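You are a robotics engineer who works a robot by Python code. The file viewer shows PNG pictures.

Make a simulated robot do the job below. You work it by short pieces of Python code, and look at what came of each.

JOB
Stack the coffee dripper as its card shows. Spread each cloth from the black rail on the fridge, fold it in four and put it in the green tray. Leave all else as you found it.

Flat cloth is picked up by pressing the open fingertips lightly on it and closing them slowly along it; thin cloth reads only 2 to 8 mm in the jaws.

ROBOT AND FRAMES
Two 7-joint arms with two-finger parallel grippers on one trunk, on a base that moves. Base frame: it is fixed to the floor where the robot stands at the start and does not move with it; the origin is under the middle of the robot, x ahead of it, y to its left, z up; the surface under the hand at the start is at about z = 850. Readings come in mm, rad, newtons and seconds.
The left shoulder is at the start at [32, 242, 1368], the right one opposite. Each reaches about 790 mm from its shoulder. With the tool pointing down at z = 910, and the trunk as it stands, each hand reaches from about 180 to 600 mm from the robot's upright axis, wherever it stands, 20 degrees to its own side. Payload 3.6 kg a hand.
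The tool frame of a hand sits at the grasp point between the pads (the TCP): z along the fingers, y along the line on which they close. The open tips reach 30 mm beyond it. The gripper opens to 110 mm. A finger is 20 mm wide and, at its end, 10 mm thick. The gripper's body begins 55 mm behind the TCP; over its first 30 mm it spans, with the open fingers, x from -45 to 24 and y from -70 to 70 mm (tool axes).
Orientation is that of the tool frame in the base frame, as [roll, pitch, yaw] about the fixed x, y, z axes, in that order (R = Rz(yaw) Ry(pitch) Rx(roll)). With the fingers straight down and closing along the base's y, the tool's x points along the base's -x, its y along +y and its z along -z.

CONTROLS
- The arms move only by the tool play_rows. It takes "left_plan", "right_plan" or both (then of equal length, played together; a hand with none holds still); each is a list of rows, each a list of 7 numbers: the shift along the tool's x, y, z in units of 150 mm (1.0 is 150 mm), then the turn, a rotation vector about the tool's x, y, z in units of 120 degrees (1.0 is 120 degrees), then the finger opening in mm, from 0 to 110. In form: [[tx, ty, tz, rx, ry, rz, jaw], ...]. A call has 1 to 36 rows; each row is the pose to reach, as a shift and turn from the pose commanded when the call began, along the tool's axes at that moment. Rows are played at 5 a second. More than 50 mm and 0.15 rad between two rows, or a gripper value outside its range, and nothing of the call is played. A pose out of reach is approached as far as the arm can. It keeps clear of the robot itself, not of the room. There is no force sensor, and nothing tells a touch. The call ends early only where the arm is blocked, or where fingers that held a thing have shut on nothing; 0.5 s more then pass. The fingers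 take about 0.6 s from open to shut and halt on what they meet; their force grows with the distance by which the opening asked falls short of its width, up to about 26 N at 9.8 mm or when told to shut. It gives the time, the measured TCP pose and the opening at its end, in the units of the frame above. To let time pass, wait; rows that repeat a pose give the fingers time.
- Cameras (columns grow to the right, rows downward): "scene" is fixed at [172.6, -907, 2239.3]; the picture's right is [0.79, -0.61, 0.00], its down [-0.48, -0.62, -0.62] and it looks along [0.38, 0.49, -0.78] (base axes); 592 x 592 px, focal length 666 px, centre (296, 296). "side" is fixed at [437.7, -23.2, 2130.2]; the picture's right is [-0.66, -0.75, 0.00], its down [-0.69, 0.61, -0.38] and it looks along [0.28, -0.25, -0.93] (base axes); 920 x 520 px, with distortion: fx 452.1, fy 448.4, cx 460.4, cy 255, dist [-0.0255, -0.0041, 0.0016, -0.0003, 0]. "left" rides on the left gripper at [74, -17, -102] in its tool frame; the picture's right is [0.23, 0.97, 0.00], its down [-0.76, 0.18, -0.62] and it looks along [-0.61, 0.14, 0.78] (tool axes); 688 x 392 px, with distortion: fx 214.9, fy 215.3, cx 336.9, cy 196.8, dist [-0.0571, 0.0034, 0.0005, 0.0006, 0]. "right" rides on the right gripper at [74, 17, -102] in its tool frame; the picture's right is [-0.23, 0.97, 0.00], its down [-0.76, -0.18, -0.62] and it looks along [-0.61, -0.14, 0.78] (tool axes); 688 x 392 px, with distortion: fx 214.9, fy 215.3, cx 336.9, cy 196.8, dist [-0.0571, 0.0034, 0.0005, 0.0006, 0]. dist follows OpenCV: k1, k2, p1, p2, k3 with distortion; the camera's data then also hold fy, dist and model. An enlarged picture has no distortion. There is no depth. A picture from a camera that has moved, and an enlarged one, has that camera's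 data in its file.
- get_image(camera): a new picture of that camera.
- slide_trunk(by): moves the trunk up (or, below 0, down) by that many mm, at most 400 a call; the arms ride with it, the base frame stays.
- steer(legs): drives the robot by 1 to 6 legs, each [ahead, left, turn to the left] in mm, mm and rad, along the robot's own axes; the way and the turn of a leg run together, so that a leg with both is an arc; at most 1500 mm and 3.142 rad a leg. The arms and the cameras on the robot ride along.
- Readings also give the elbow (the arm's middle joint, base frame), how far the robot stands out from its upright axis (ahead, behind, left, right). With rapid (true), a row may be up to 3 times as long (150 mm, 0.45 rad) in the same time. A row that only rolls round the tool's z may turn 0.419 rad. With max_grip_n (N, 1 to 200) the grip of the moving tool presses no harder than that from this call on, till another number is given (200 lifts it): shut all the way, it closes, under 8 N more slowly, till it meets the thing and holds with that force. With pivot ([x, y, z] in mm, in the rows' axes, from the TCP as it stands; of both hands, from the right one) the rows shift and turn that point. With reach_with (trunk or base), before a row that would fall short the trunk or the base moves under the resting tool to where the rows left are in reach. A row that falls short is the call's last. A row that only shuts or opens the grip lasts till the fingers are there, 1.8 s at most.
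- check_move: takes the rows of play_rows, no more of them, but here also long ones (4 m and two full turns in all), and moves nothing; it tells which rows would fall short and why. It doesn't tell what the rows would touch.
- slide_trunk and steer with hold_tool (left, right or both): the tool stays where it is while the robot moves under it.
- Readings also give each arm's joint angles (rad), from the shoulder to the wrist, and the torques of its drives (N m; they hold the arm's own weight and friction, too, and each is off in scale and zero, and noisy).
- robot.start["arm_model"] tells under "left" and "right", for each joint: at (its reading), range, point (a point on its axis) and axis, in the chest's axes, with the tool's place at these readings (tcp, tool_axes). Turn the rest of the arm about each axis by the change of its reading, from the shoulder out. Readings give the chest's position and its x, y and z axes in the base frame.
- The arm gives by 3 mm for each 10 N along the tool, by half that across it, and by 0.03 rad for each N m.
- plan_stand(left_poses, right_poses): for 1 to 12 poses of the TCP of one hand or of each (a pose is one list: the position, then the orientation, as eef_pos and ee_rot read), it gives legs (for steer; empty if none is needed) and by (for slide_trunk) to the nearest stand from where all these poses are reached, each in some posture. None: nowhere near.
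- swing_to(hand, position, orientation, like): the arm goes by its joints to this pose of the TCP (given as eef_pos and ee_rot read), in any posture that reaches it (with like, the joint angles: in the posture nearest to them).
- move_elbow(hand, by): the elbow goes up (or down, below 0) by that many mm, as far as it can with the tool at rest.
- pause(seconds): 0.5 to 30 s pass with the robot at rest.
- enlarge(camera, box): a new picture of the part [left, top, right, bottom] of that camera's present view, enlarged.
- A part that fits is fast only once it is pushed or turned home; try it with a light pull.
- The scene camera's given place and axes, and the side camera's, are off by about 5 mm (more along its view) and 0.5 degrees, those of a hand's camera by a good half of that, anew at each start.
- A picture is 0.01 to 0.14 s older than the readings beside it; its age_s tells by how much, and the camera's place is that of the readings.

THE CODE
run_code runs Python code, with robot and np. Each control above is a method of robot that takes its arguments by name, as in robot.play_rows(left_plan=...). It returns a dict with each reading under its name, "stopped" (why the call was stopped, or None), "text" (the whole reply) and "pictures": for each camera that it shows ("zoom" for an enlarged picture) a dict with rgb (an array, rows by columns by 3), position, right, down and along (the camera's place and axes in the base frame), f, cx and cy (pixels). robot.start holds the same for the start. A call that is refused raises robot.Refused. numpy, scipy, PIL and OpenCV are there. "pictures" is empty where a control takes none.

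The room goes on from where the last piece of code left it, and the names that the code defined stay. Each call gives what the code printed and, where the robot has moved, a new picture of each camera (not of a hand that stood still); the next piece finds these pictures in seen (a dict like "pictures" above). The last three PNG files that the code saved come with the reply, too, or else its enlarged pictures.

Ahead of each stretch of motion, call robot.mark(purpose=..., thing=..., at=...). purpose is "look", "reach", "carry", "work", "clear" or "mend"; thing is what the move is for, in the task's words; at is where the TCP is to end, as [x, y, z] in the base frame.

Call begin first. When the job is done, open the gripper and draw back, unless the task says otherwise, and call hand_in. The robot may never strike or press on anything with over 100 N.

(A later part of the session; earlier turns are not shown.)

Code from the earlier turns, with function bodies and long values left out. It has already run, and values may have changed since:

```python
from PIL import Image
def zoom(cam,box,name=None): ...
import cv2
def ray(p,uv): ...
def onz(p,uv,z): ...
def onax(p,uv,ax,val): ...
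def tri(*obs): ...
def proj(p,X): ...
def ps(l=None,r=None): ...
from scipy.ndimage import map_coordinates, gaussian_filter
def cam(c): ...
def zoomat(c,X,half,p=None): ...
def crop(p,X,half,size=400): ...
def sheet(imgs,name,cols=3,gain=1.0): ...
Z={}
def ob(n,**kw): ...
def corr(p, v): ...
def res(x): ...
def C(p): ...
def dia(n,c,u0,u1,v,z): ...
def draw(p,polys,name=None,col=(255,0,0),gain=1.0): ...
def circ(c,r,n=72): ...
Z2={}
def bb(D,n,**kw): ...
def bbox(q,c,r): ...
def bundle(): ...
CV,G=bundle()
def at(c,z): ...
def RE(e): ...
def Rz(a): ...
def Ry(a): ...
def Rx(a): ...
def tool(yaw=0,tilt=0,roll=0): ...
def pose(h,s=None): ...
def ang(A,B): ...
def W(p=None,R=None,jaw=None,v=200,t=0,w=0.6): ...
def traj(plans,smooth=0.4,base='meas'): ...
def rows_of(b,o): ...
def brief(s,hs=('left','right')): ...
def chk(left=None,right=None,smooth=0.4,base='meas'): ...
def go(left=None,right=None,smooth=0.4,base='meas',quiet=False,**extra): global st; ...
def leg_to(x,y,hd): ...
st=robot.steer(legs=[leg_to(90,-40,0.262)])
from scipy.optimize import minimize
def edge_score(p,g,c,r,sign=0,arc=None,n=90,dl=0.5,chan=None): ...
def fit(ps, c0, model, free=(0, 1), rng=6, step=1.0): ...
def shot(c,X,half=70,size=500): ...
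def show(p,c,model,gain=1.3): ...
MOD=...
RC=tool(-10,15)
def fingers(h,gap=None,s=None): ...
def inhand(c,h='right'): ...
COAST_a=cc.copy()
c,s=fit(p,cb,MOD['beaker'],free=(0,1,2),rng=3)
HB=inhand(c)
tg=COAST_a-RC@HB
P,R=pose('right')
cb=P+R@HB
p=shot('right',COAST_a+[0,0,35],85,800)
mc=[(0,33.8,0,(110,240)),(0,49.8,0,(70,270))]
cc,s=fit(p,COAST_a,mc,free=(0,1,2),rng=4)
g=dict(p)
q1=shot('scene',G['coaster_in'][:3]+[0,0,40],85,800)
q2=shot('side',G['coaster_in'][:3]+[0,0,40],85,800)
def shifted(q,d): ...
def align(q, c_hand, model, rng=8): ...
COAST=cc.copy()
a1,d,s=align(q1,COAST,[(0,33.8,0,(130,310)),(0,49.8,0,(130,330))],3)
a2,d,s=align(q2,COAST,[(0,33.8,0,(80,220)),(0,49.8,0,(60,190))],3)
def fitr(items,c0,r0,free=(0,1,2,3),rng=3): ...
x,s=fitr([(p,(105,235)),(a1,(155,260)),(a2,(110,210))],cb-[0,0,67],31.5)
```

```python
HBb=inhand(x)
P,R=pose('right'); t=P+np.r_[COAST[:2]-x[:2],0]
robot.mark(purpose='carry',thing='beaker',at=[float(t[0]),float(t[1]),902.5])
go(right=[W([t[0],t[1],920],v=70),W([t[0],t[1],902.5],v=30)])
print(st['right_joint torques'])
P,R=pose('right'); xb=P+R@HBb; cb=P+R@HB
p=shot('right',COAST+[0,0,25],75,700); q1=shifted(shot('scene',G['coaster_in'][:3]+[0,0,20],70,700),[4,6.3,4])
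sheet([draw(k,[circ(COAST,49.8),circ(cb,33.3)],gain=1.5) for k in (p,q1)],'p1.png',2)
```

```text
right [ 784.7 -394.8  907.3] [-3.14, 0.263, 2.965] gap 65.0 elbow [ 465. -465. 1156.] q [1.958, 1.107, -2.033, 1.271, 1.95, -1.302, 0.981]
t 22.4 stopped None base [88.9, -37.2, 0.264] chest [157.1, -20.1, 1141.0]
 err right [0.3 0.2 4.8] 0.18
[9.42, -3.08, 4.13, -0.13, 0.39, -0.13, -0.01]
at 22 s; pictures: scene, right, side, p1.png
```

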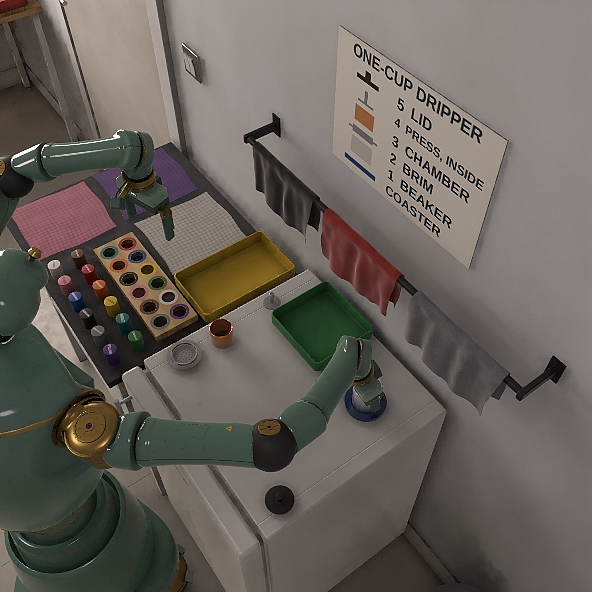

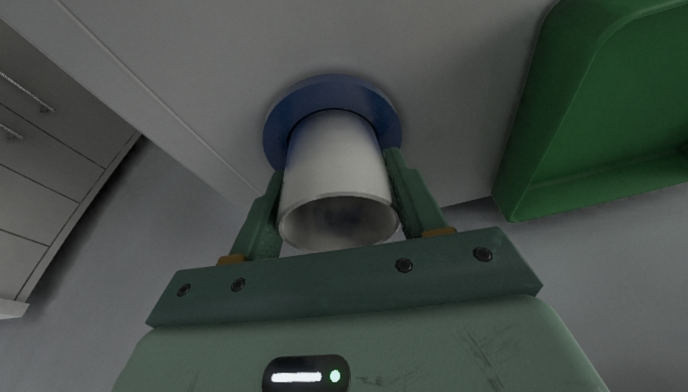

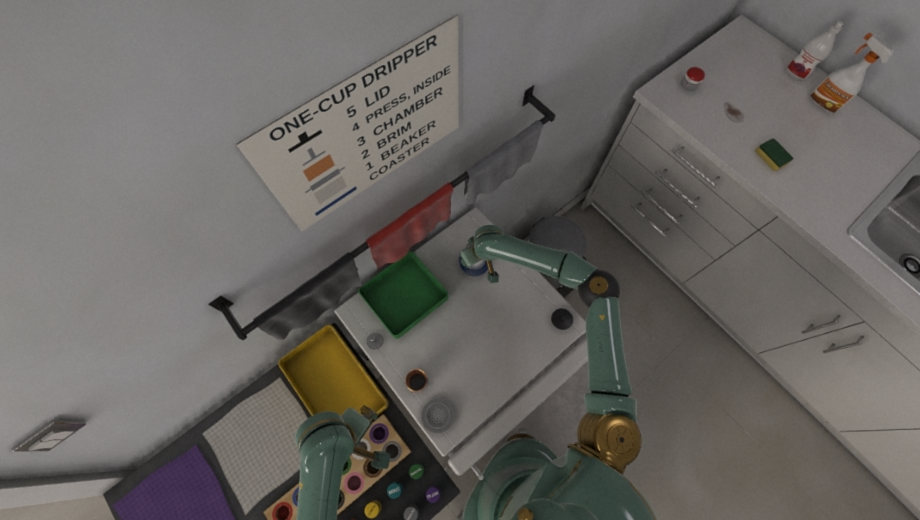

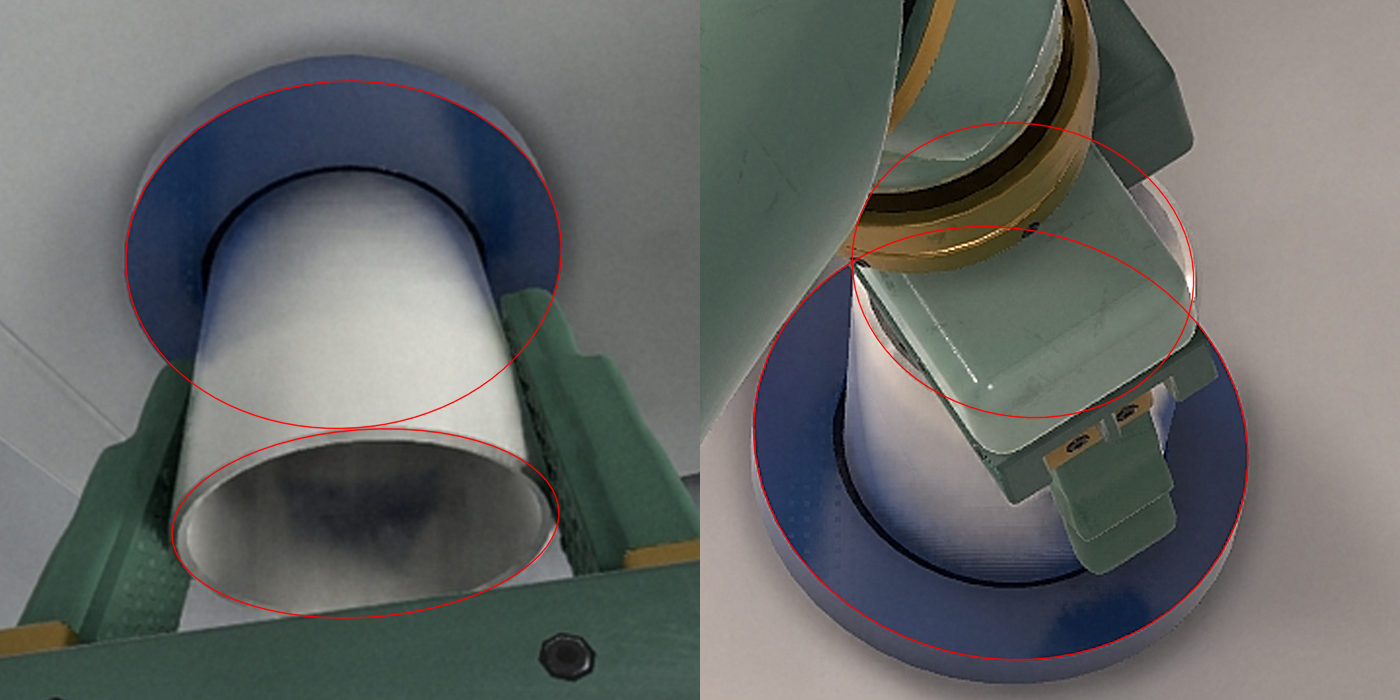

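```python
def zscan(p,c,r,arc,zs):
    g=gaussian_filter(p['rgb'].astype(float),(1.0,1.0,0))
    return np.array([edge_score(p,g,[c[0],c[1],c[2]+z],r,0,arc) for z in zs])
zs=np.arange(-16,1.1,1.0); np.set_printoptions(precision=2)
print(zs)
print('outer hand',zscan(p,COAST,49.8,(140,200),zs))
print('outer scene',zscan(q1,COAST,49.8,(180,260),zs))
for k,arc in ((Z2['coaster','left'],(-70,10)),(Z2['coaster','right'],(-50,30)),(Z['coaster','scene'],(0,80))):
    k=C(k); c,s=fit(k,G['coaster_in'],MOD['coaster'],rng=2); print('inner',zscan(k,c,33.8,arc,zs))
np.set_printoptions(precision=1)
pp=shot('right',COAST+[-25,0,0],45,900); qq=shifted(shot('scene',G['coaster_in'][:3]+[0,0,5],55,900),[4,6.3,4]); q2=shifted(shot('side',G['coaster_in'][:3]+[0,0,5],55,900),[4.4,6,4])
sheet([pp['rgb'],qq['rgb']],'p2.png',2,1.8)
sheet([q2['rgb'],cv2.resize(Z2['coaster','left']['rgb'],(900,900))],'p3.png',2,1.8)
```

```text
[-16. -15. -14. -13. -12. -11. -10.  -9.  -8.  -7.  -6.  -5.  -4.  -3.  -2.  -1.   0.   1.]
outer hand [0.3  0.31 0.28 0.21 0.13 0.49 0.74 0.32 0.17 0.09 0.1  0.1  0.09 0.1  0.13 0.43 0.68 0.31]
outer scene [0.34 0.34 0.29 0.2  0.12 0.5  0.93 0.25 0.22 0.12 0.14 0.12 0.09 0.07 0.16 0.29 0.71 0.25]
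inner [0.09 0.13 0.15 0.18 0.24 0.31 0.6  0.77 0.58 0.47 0.37 0.26 0.16 0.22 0.2  0.74 0.98 0.39]
inner [0.09 0.13 0.17 0.21 0.24 0.26 0.37 0.66 0.66 0.39 0.28 0.31 0.2  0.12 0.13 0.49 0.96 0.87]
inner [0.32 0.33 0.28 0.25 0.31 0.43 0.59 0.71 0.65 0.4  0.26 0.29 0.14 0.06 0.23 0.92 1.   0.96]
at 22 s; pictures: p2.png, p3.png
```

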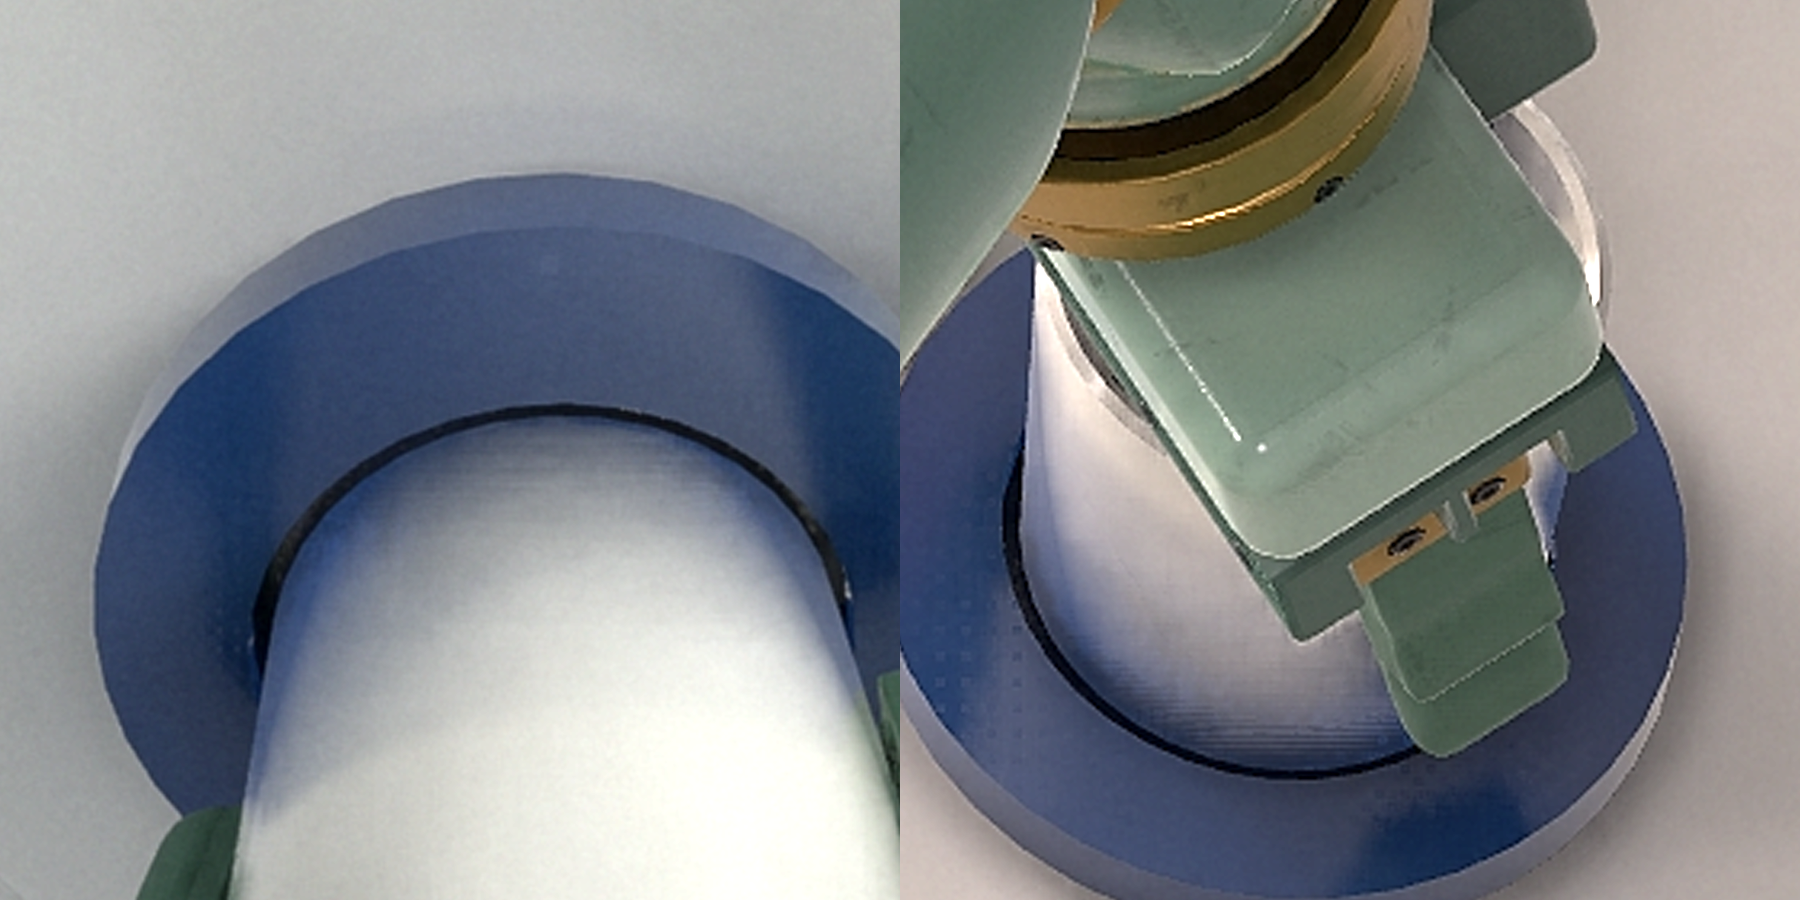

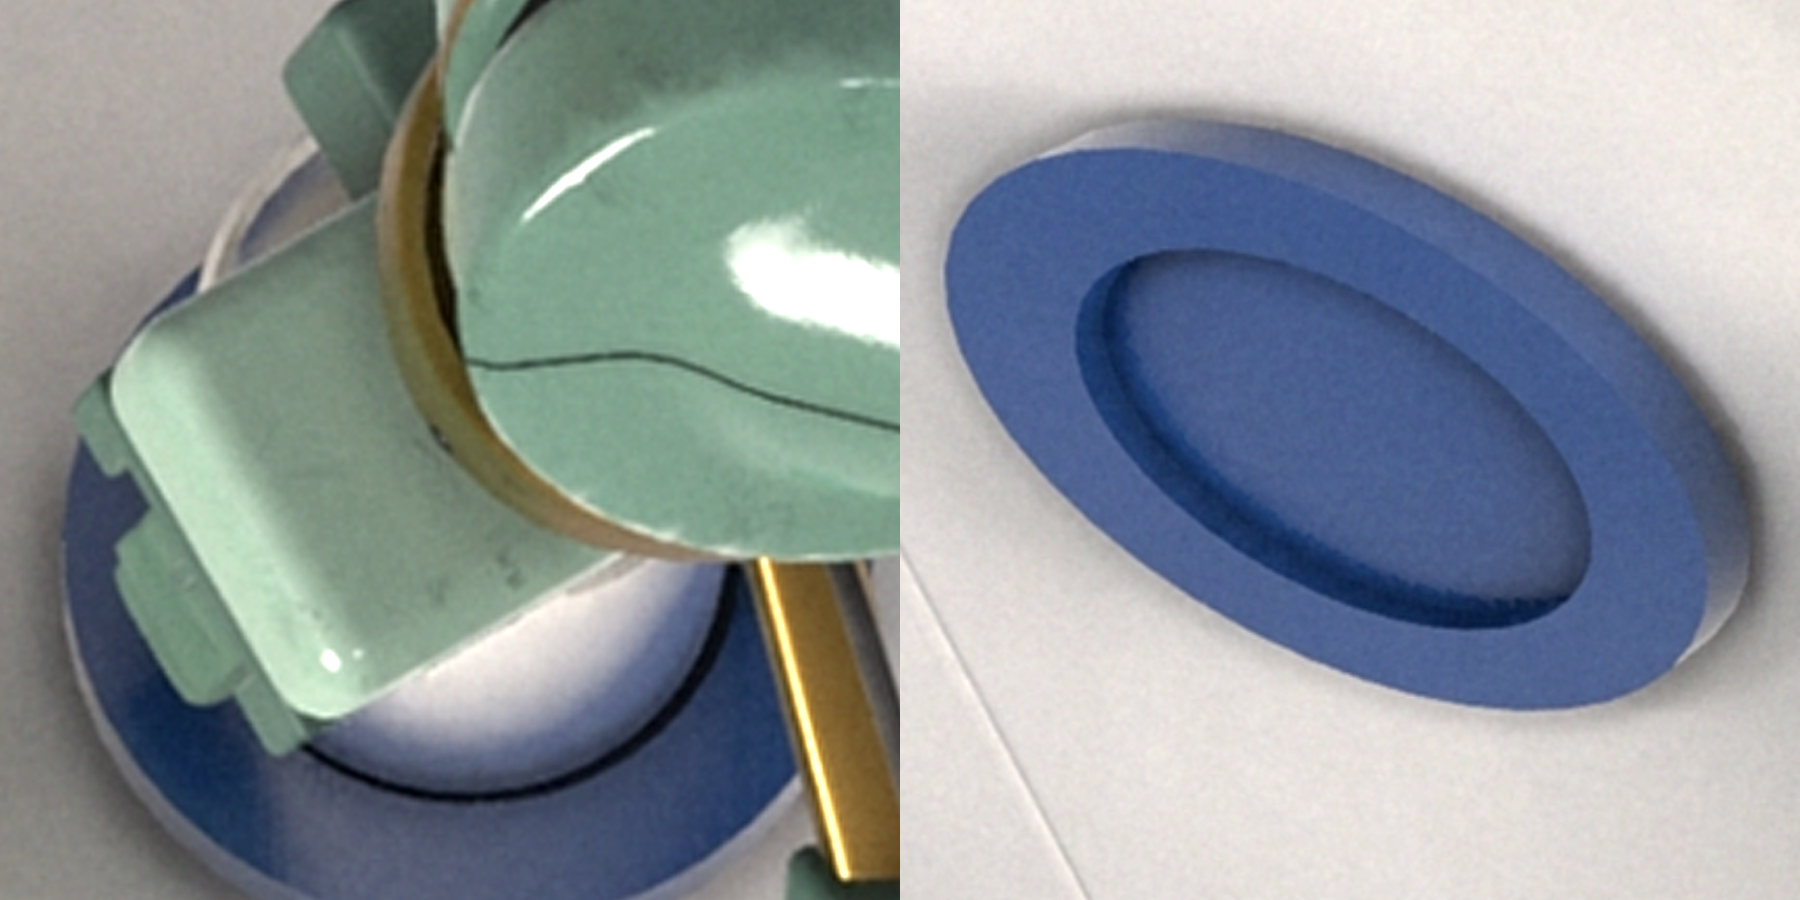

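```python
robot.mark(purpose='clear',thing='beaker',at=[775,-393,975])
P,R=pose('right')
go(right=[W(P,jaw=86,t=0.4)],smooth=0.2,base='cmd')
p=shot('right',COAST+[0,0,35],75,700)
c,s=fit(p,[COAST[0],COAST[1],926],MOD['beaker'],free=(0,1,2),rng=3);print(c,s)
q1=shifted(shot('scene',G['coaster_in'][:3]+[0,0,30],70,700),[4,6.3,4])
sheet([draw(k,[circ(COAST,49.8),circ(c,33.3)],gain=1.5) for k in (p,q1)],'p1.png',2)
```

```text
right [ 784.7 -394.4  907.4] [-3.14, 0.263, 2.965] gap 86.4 elbow [ 465. -465. 1156.] q [1.96, 1.107, -2.032, 1.274, 1.95, -1.306, 0.986]
t 23.3 stopped None base [88.8, -37.2, 0.264] chest [157.5, -20.4, 1140.7]
 err right [-0.   0.4  0.1] 0.18
[ 788.3 -396.5  925.9] 0.57
at 23 s; pictures: scene, right, side, p1.png
```

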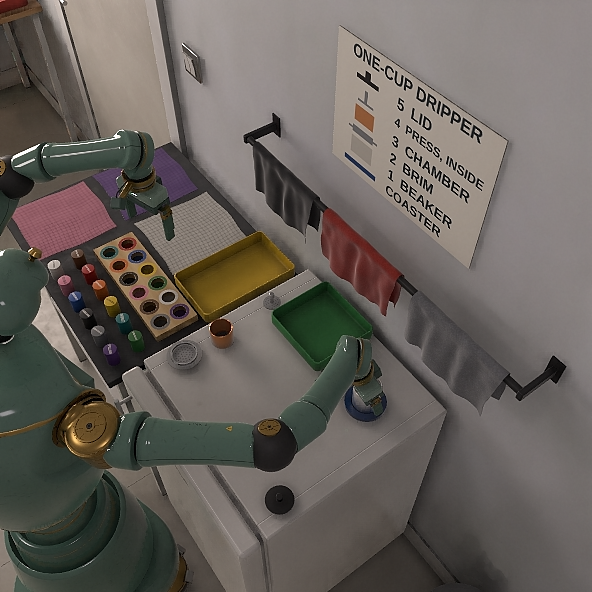

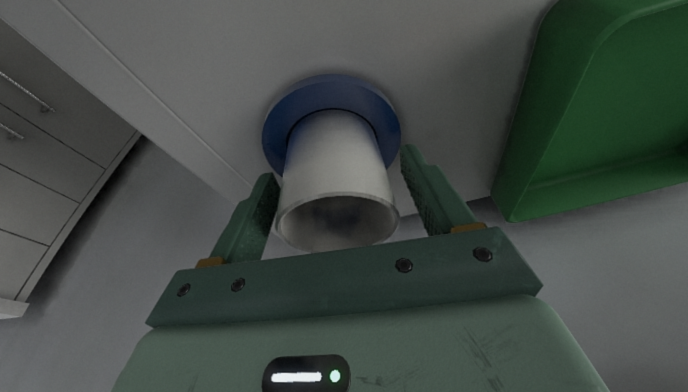

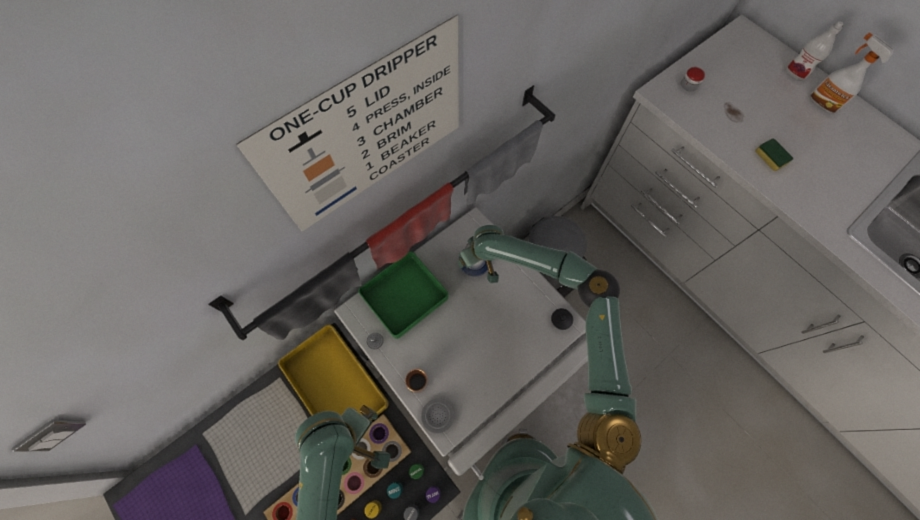

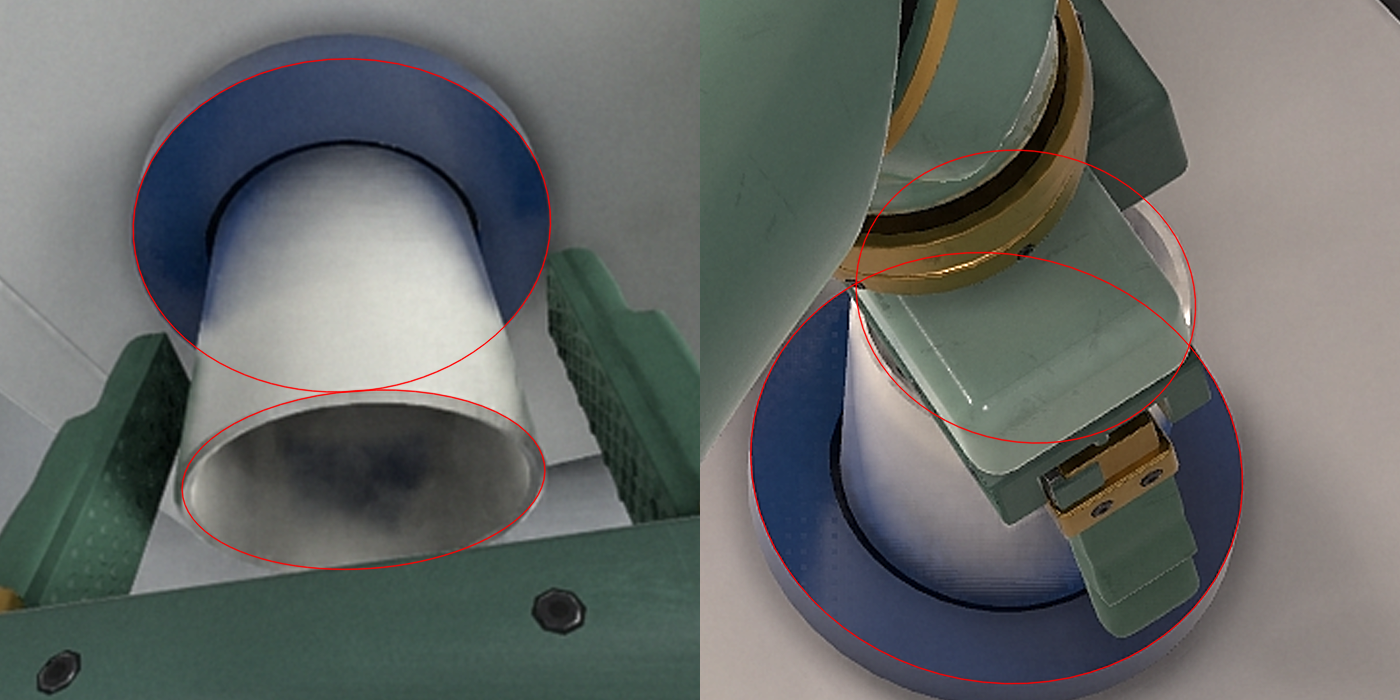

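```python
RBr=tool(22,6)
P,R=pose('right')
pl=[W(P+[-8,1,62],v=130),W([720,-310,985],v=220),W([523,-22,945],RBr,110,v=220)]
chk(right=pl+[W([523,-20,884]),W([523,-20,980]),W([787,-397,990],tool(-10,6)),W([787,-397,955])])
robot.mark(purpose='reach',thing='brim',at=[523,-19,884])
go(right=pl)
p=shot('right',G['brim'][:3]-[4,6,8],65,700)
c,s=fit(p,G['brim'][:3]-[4,6,4],MOD['brim'],free=(0,1,2));print(c,s); BR=c.copy()
q1=shot('scene',G['coaster_in'][:3]+[0,0,40],65,700);q2=shot('side',G['coaster_in'][:3]+[0,0,40],65,700)
cb_,s=fit([q1,q2],G['coaster_in'][:3]+[0,0,64],[(0,33.3),(0,30.8)],free=(0,1,2),rng=2);print('beaker rim, fixed cams',cb_,s)
cb0,s=fit([C(Z['beaker','scene']),C(Z['beaker','side'])],G['beaker'],[(0,33.3),(0,30.8)],free=(0,1,2),rng=2);print('before',cb0,s)
sheet([show(p,c,MOD['brim']),show(q1,cb_,MOD['beaker']),show(q2,cb_,MOD['beaker'])],'p1.png',3)
```

```text
32 rows: every row is in reach
right [522.6 -22.6 946.4] [3.142, 0.108, -2.759] gap 109.4 elbow [ 533.1 -300.8 1233.1] q [2.152, 0.503, -1.991, 2.129, 2.039, -1.412, 1.847]
t 26.7 stopped None base [88.8, -37.2, 0.264] chest [158.2, -20.4, 1139.9]
 err right [-0.4 -0.6  1.4] 0.21
[529.  -12.1 860.4] 0.41
beaker rim, fixed cams [ 791.4 -390.9  930.6] 0.75
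before [ 593.4 -453.4  924.4] 0.86
at 27 s; pictures: scene, right, side
```

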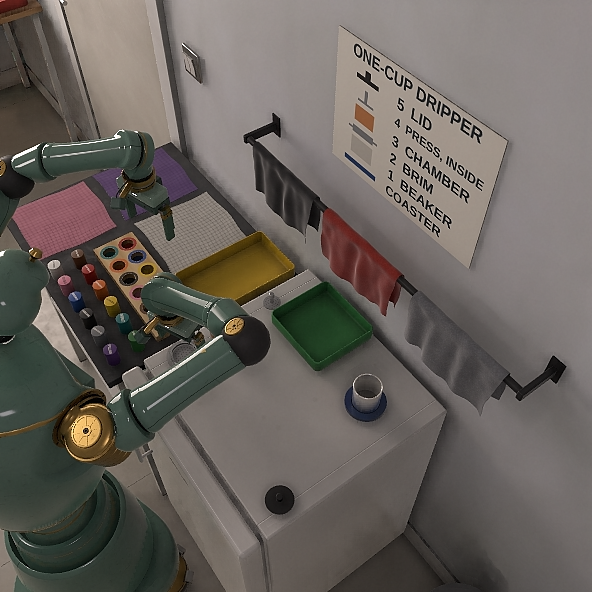

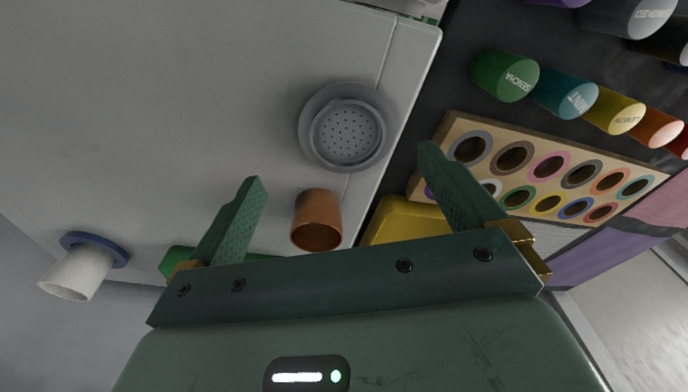

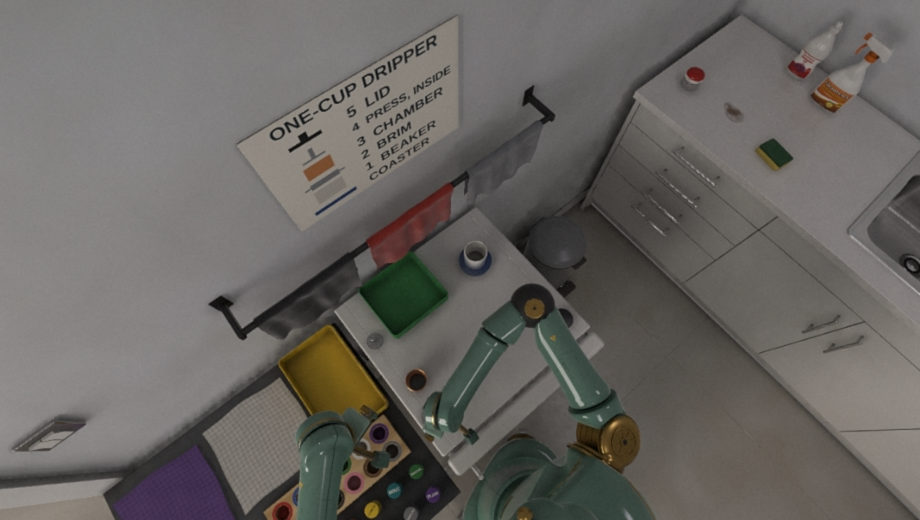

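```python
best=[]
for z in (861,864,867,870):
    best.append(fit(p,[528,-13,z],MOD['brim'],free=(0,1,2),rng=7))
print(best)
c,s=max(best,key=lambda a:a[1]); BR=c.copy()
for r0,dz in ((33.8,0),(29.9,0),(44.4,-6.5)):
    print(fitr([(p,None)],c+[0,0,dz],r0,free=(2,3),rng=1.2))
sheet([show(p,c,MOD['brim']),np.clip(p['rgb']*1.5,0,255).astype(np.uint8)],'p1.png',2)
```

```text
[(array([529. , -12.1, 860.5]), np.float64(0.41)), (array([527.2, -11.5, 867.3]), np.float64(0.59)), (array([527.2, -11.5, 867.3]), np.float64(0.59)), (array([527.2, -11.6, 867.3]), np.float64(0.59))]
(array([527.2, -11.5, 866.9,  33.8]), np.float64(0.6556092763757664))
(array([527.2, -11.5, 867. ,  30.6]), np.float64(0.7871919998820903))
(array([527.2, -11.5, 860.6,  44.3]), np.float64(0.6547267995757311))
at 27 s; pictures: p1.png
```

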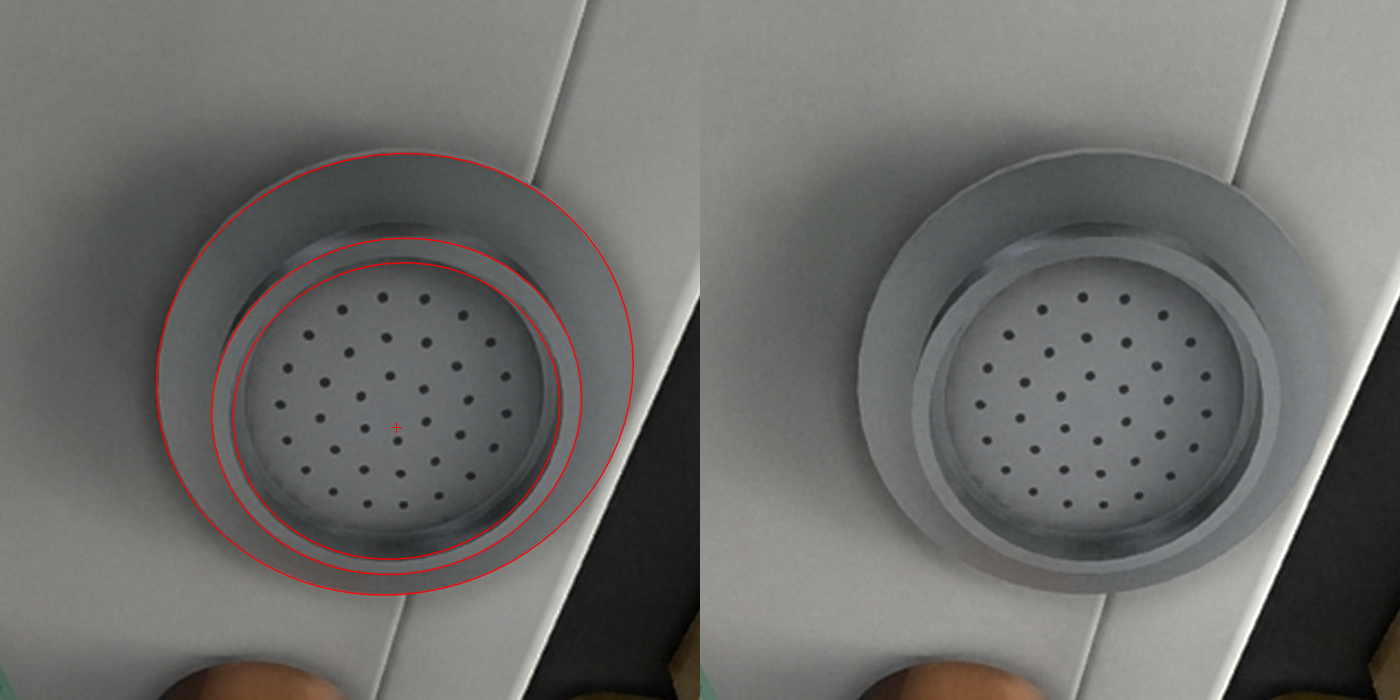

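```python
MOD['brim']=[(0,33.8),(0,30.6),(-6.4,44.3)]
t=np.array([BR[0],BR[1],859.6])-RBr@np.array([0,0,25.0]); print(t)
robot.mark(purpose='reach',thing='brim',at=list(map(float,t)))
go(right=[W(t+[0,0,25],RBr,v=100),W(t,jaw=102,v=50)])
p=shot('right',BR-[0,0,5],70,700)
c,s=fit(p,BR,MOD['brim'],free=(0,1,2),rng=3);print(c,s,inhand(c-[0,0,7.4]))
Image.fromarray(show(p,c,MOD['brim'])).save('p1.png')
```

```text
[524.7 -12.5 884.5]
right [525.3 -12.4 884. ] [-3.14, 0.103, -2.759] gap 101.5 elbow [ 546.1 -281.1 1192.1] q [2.002, 0.443, -2.046, 2.068, 1.852, -1.34, 1.876]
t 28.6 stopped None base [88.8, -37.2, 0.264] chest [158.2, -20.2, 1139.9]
 err right [ 0.6  0.1 -0.5] 0.16
[526.6 -12.8 866.7] 0.72 [ 1.5 -0.8 24.7]
at 29 s; pictures: scene, right, side, p1.png
```

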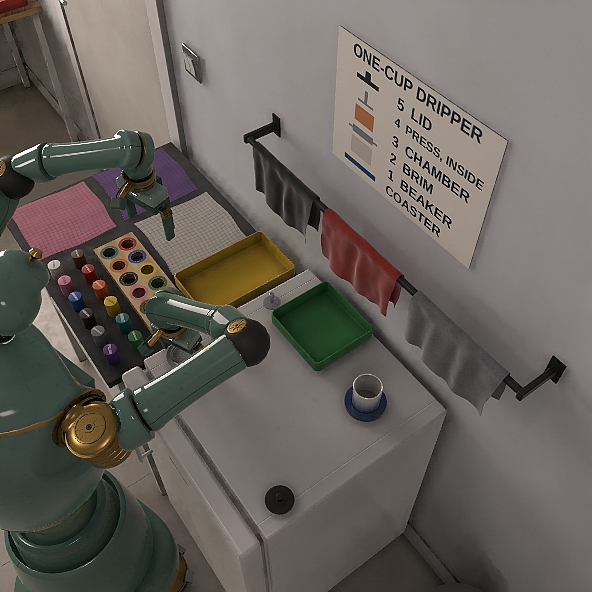

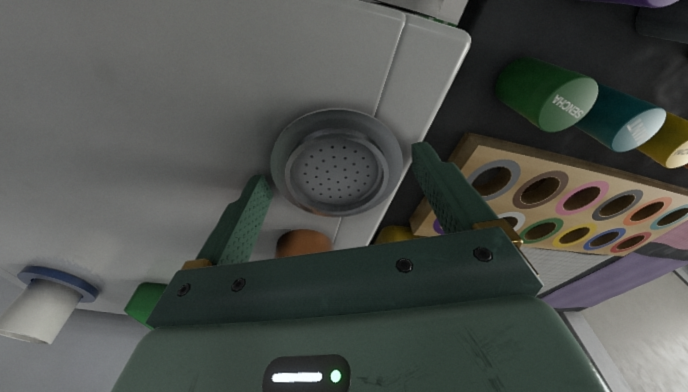

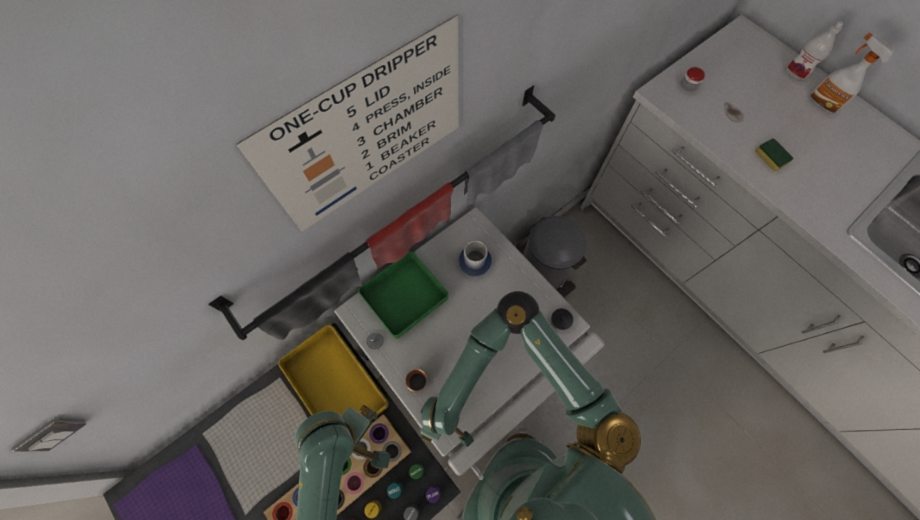

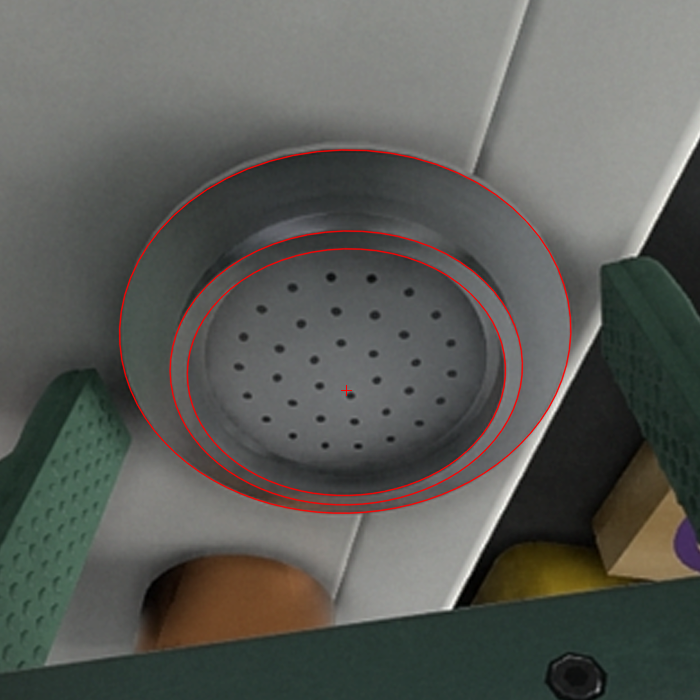

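```python
go(right=[W(jaw=0,t=0.2)],smooth=0)
P,R=pose('right'); HR=inhand(c)
robot.mark(purpose='carry',thing='brim',at=[785,-397,952])
go(right=[W(P+[0,-2,40],v=70)])
P,R=pose('right'); cb=P+R@HR
p=shot('right',cb-[0,0,5],70,700)
c,s=fit(p,cb,MOD['brim'],free=(0,1,2),rng=3);print(c,s,inhand(c),HR)
Image.fromarray(show(p,c,MOD['brim'])).save('p1.png')
```

```text
right [524.7 -12.2 884. ] [-3.14, 0.101, -2.759] gap 85.7 elbow [ 546.1 -279.8 1192.1] q [2.004, 0.442, -2.046, 2.068, 1.857, -1.342, 1.876]
t 29.7 stopped None base [88.8, -37.2, 0.264] chest [158.1, -20.3, 1139.9]
 err right [-0.6  0.2  0. ] 0.11
right [525.1 -14.  923.9] [3.141, 0.101, -2.759] gap 85.7 elbow [ 539.  -289.  1219.1] q [2.096, 0.466, -2.009, 2.093, 1.981, -1.382, 1.852]
t 31.0 stopped None base [88.8, -37.2, 0.264] chest [158.2, -20.2, 1139.9]
 err right [ 0.4  0.2 -0.1] 0.13
[526.9 -14.9 906.1] 0.73 [ 0.4 -1.5 17.9] [ 0.2 -1.2 17.4]
at 31 s; pictures: scene, right, side, p1.png
```

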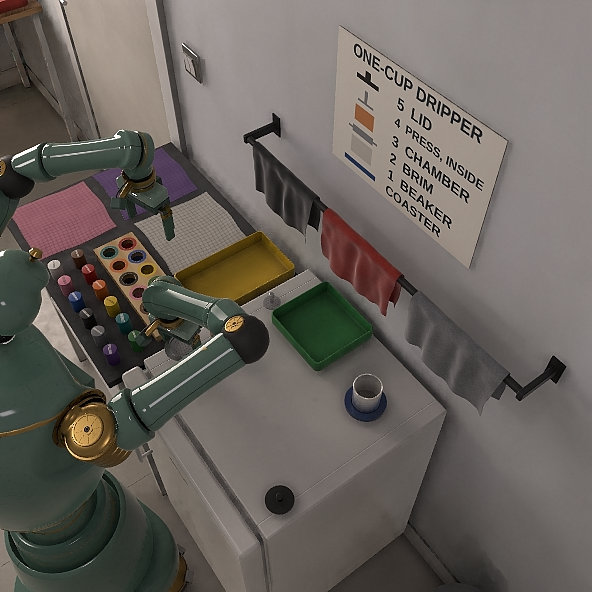

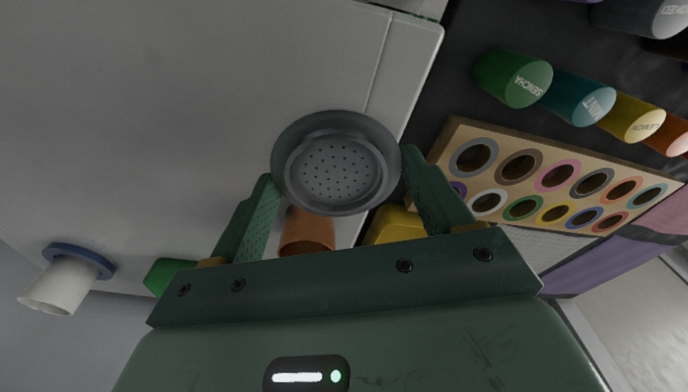

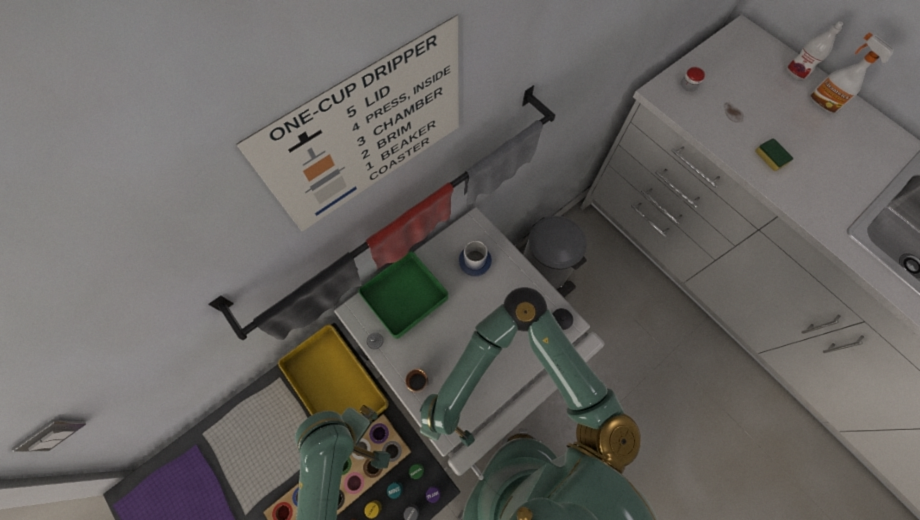

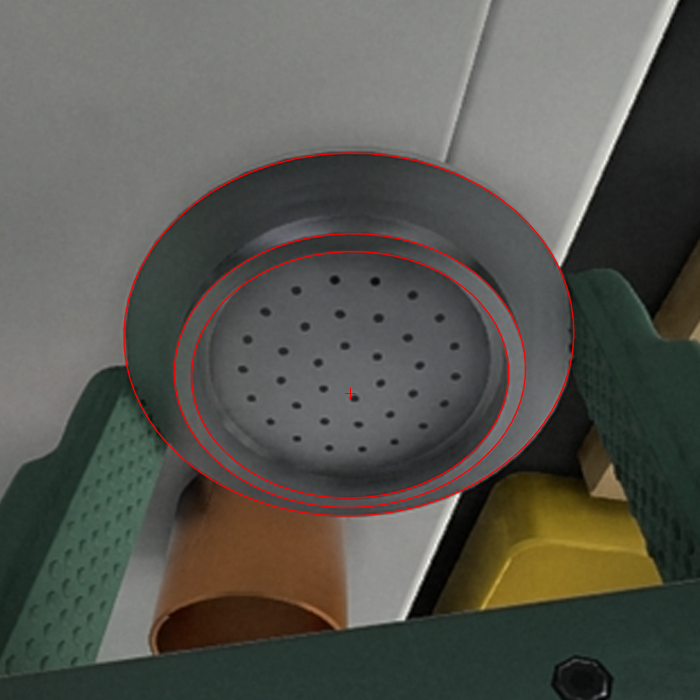

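```python
HR=inhand(c); RC6=tool(-10,6)
BK=np.array([787.1,-396.8,926.6])
t=BK+[0,0,8.4+35]-RC6@HR
go(right=[W([540,-50,965],v=130),W([720,-310,995],v=200),W(t,RC6,v=140)])
P,R=pose('right'); cb=P+R@HR
p=shot('right',BK+[0,0,15],75,660)
c,s=fit(p,cb,MOD['brim'],free=(0,1,2),rng=3);print('brim',c,s,inhand(c))
k,s=fit(p,BK,[(0,33.3,0,(110,230)),(0,30.8,0,(110,230)),(-64.6,49.8,0,(90,250))],free=(0,1,2),rng=3);print('beaker',k,s)
q1=shifted(shot('scene',BK+[4,6,20],70,660),[4,6.3,4]);q2=shifted(shot('side',BK+[4,6,20],70,660),[4.4,6,4])
c12,s=fit([q1,q2],cb,[(-6.4,44.3,0,(130,230)),(0,33.8,0,(150,220))],free=(0,1,2),rng=3);print('brim fixed',c12,s)
sheet([draw(a,[circ(k,33.3),circ(k-[0,0,64.6],49.8),circ(c,33.8),circ(c-[0,0,6.4],44.3)],gain=1.5) for a in (p,q1,q2)],'p1.png',3)
```

```text
right [ 787.5 -394.8  987.3] [3.142, 0.101, 2.968] gap 85.7 elbow [ 482.9 -440.  1186.1] q [2.087, 0.995, -2.011, 1.044, 2.283, -1.71, 0.963]
t 34.9 stopped None base [88.8, -37.2, 0.264] chest [158.1, -20.6, 1140.6]
 err right [ 1.5  0.3 -0.5] 0.22
brim [ 789.  -396.2  969.8] 0.72 [ 0.  -1.1 17.6]
beaker [ 787.3 -396.8  925. ] 0.68
brim fixed [ 788.4 -396.9  970.5] 0.83
at 35 s; pictures: scene, right, side, p1.png
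```

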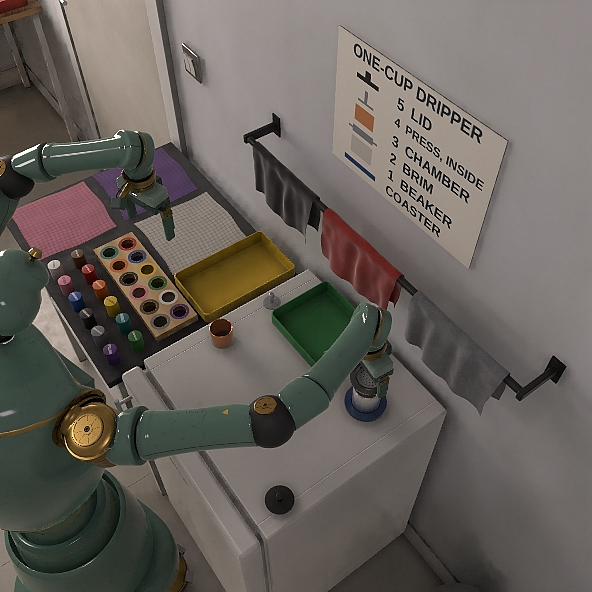

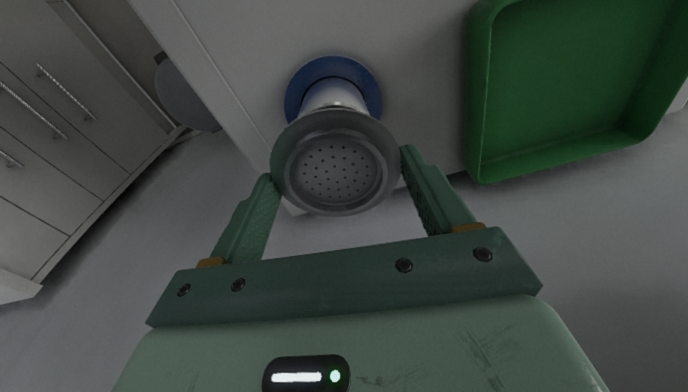

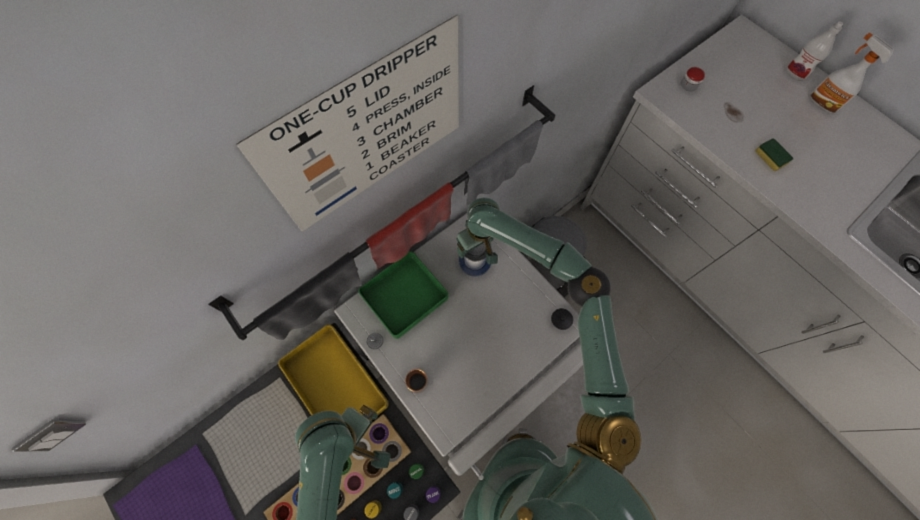

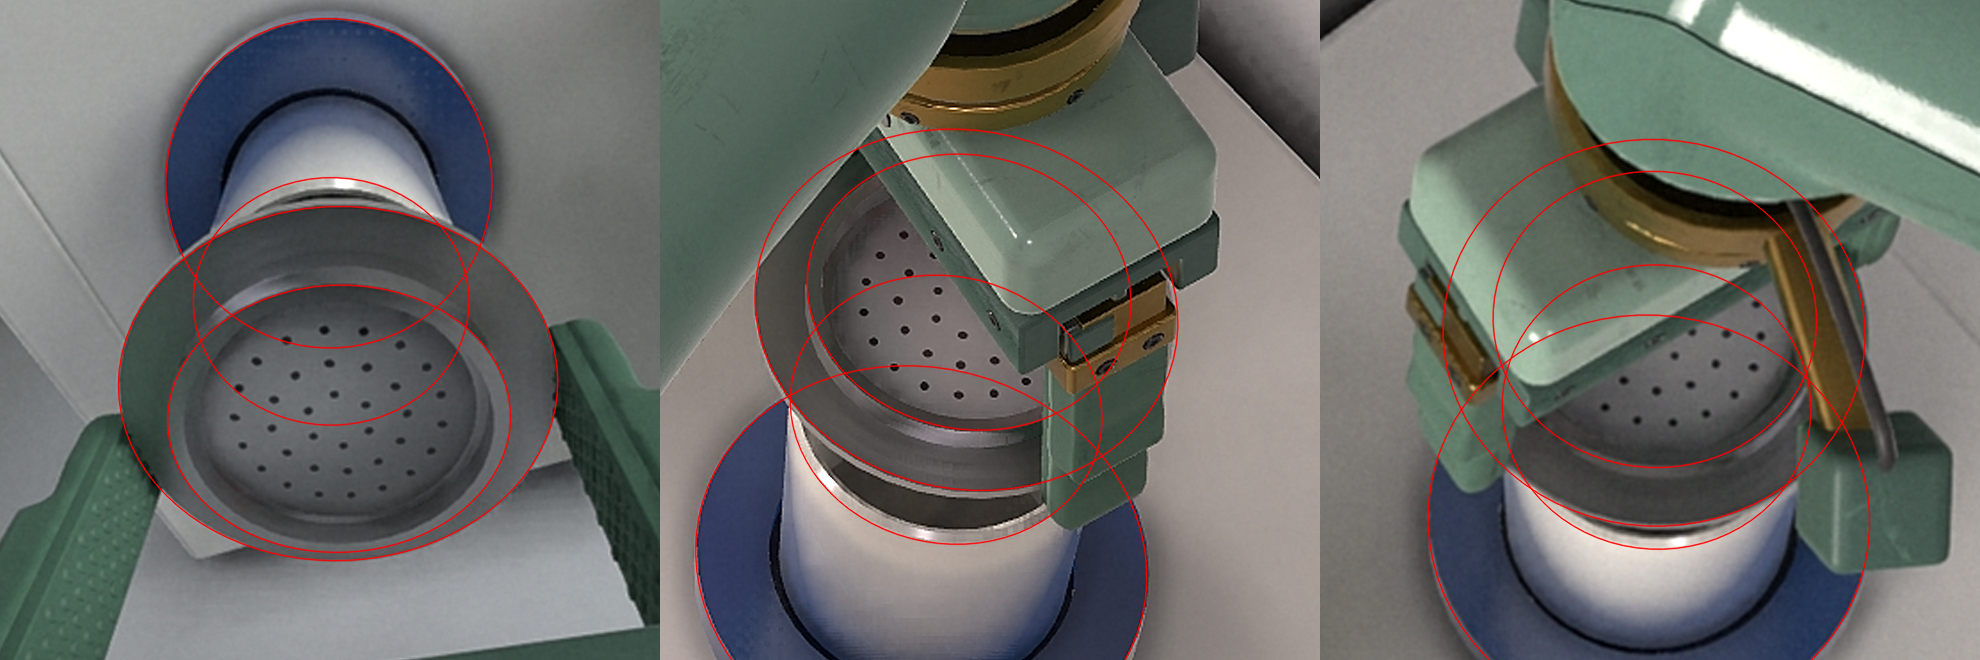

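```python
P,R=pose('right'); t=P+[-1.5,-0.3,-36]
robot.mark(purpose='carry',thing='brim',at=list(map(float,t)))
go(right=[W(t+[0,0,14],v=60),W(t,v=25)])
P,R=pose('right'); cb=P+R@HR
p=shot('right',BK+[0,0,0],75,660)
c,s=fit(p,cb,MOD['brim'],free=(0,1,2),rng=2);print('brim',c,s,inhand(c))
q1=shifted(shot('scene',BK+[4,6,0],70,660),[4,6.3,4]);q2=shifted(shot('side',BK+[4,6,0],70,660),[4.4,6,4])
sheet([draw(a,[circ(k-[0,0,64.6],49.8),circ(c,33.8),circ(c-[0,0,6.4],44.3)],gain=1.5) for a in (p,q1,q2)],'p1.png',3)
```

```text
right [ 785.6 -394.9  953.3] [3.14, 0.105, 2.97] gap 85.7 elbow [ 482.  -443.  1171.9] q [2.014, 1.014, -2.0, 1.072, 2.227, -1.614, 0.937]
t 36.6 stopped None base [88.8, -37.2, 0.264] chest [157.4, -20.3, 1140.6]
 err right [-0.4  0.2  2. ] 0.29
brim [ 786.9 -396.4  935.5] 0.75 [ 0.3 -1.3 17.9]
at 37 s; pictures: scene, right, side, p1.png
```

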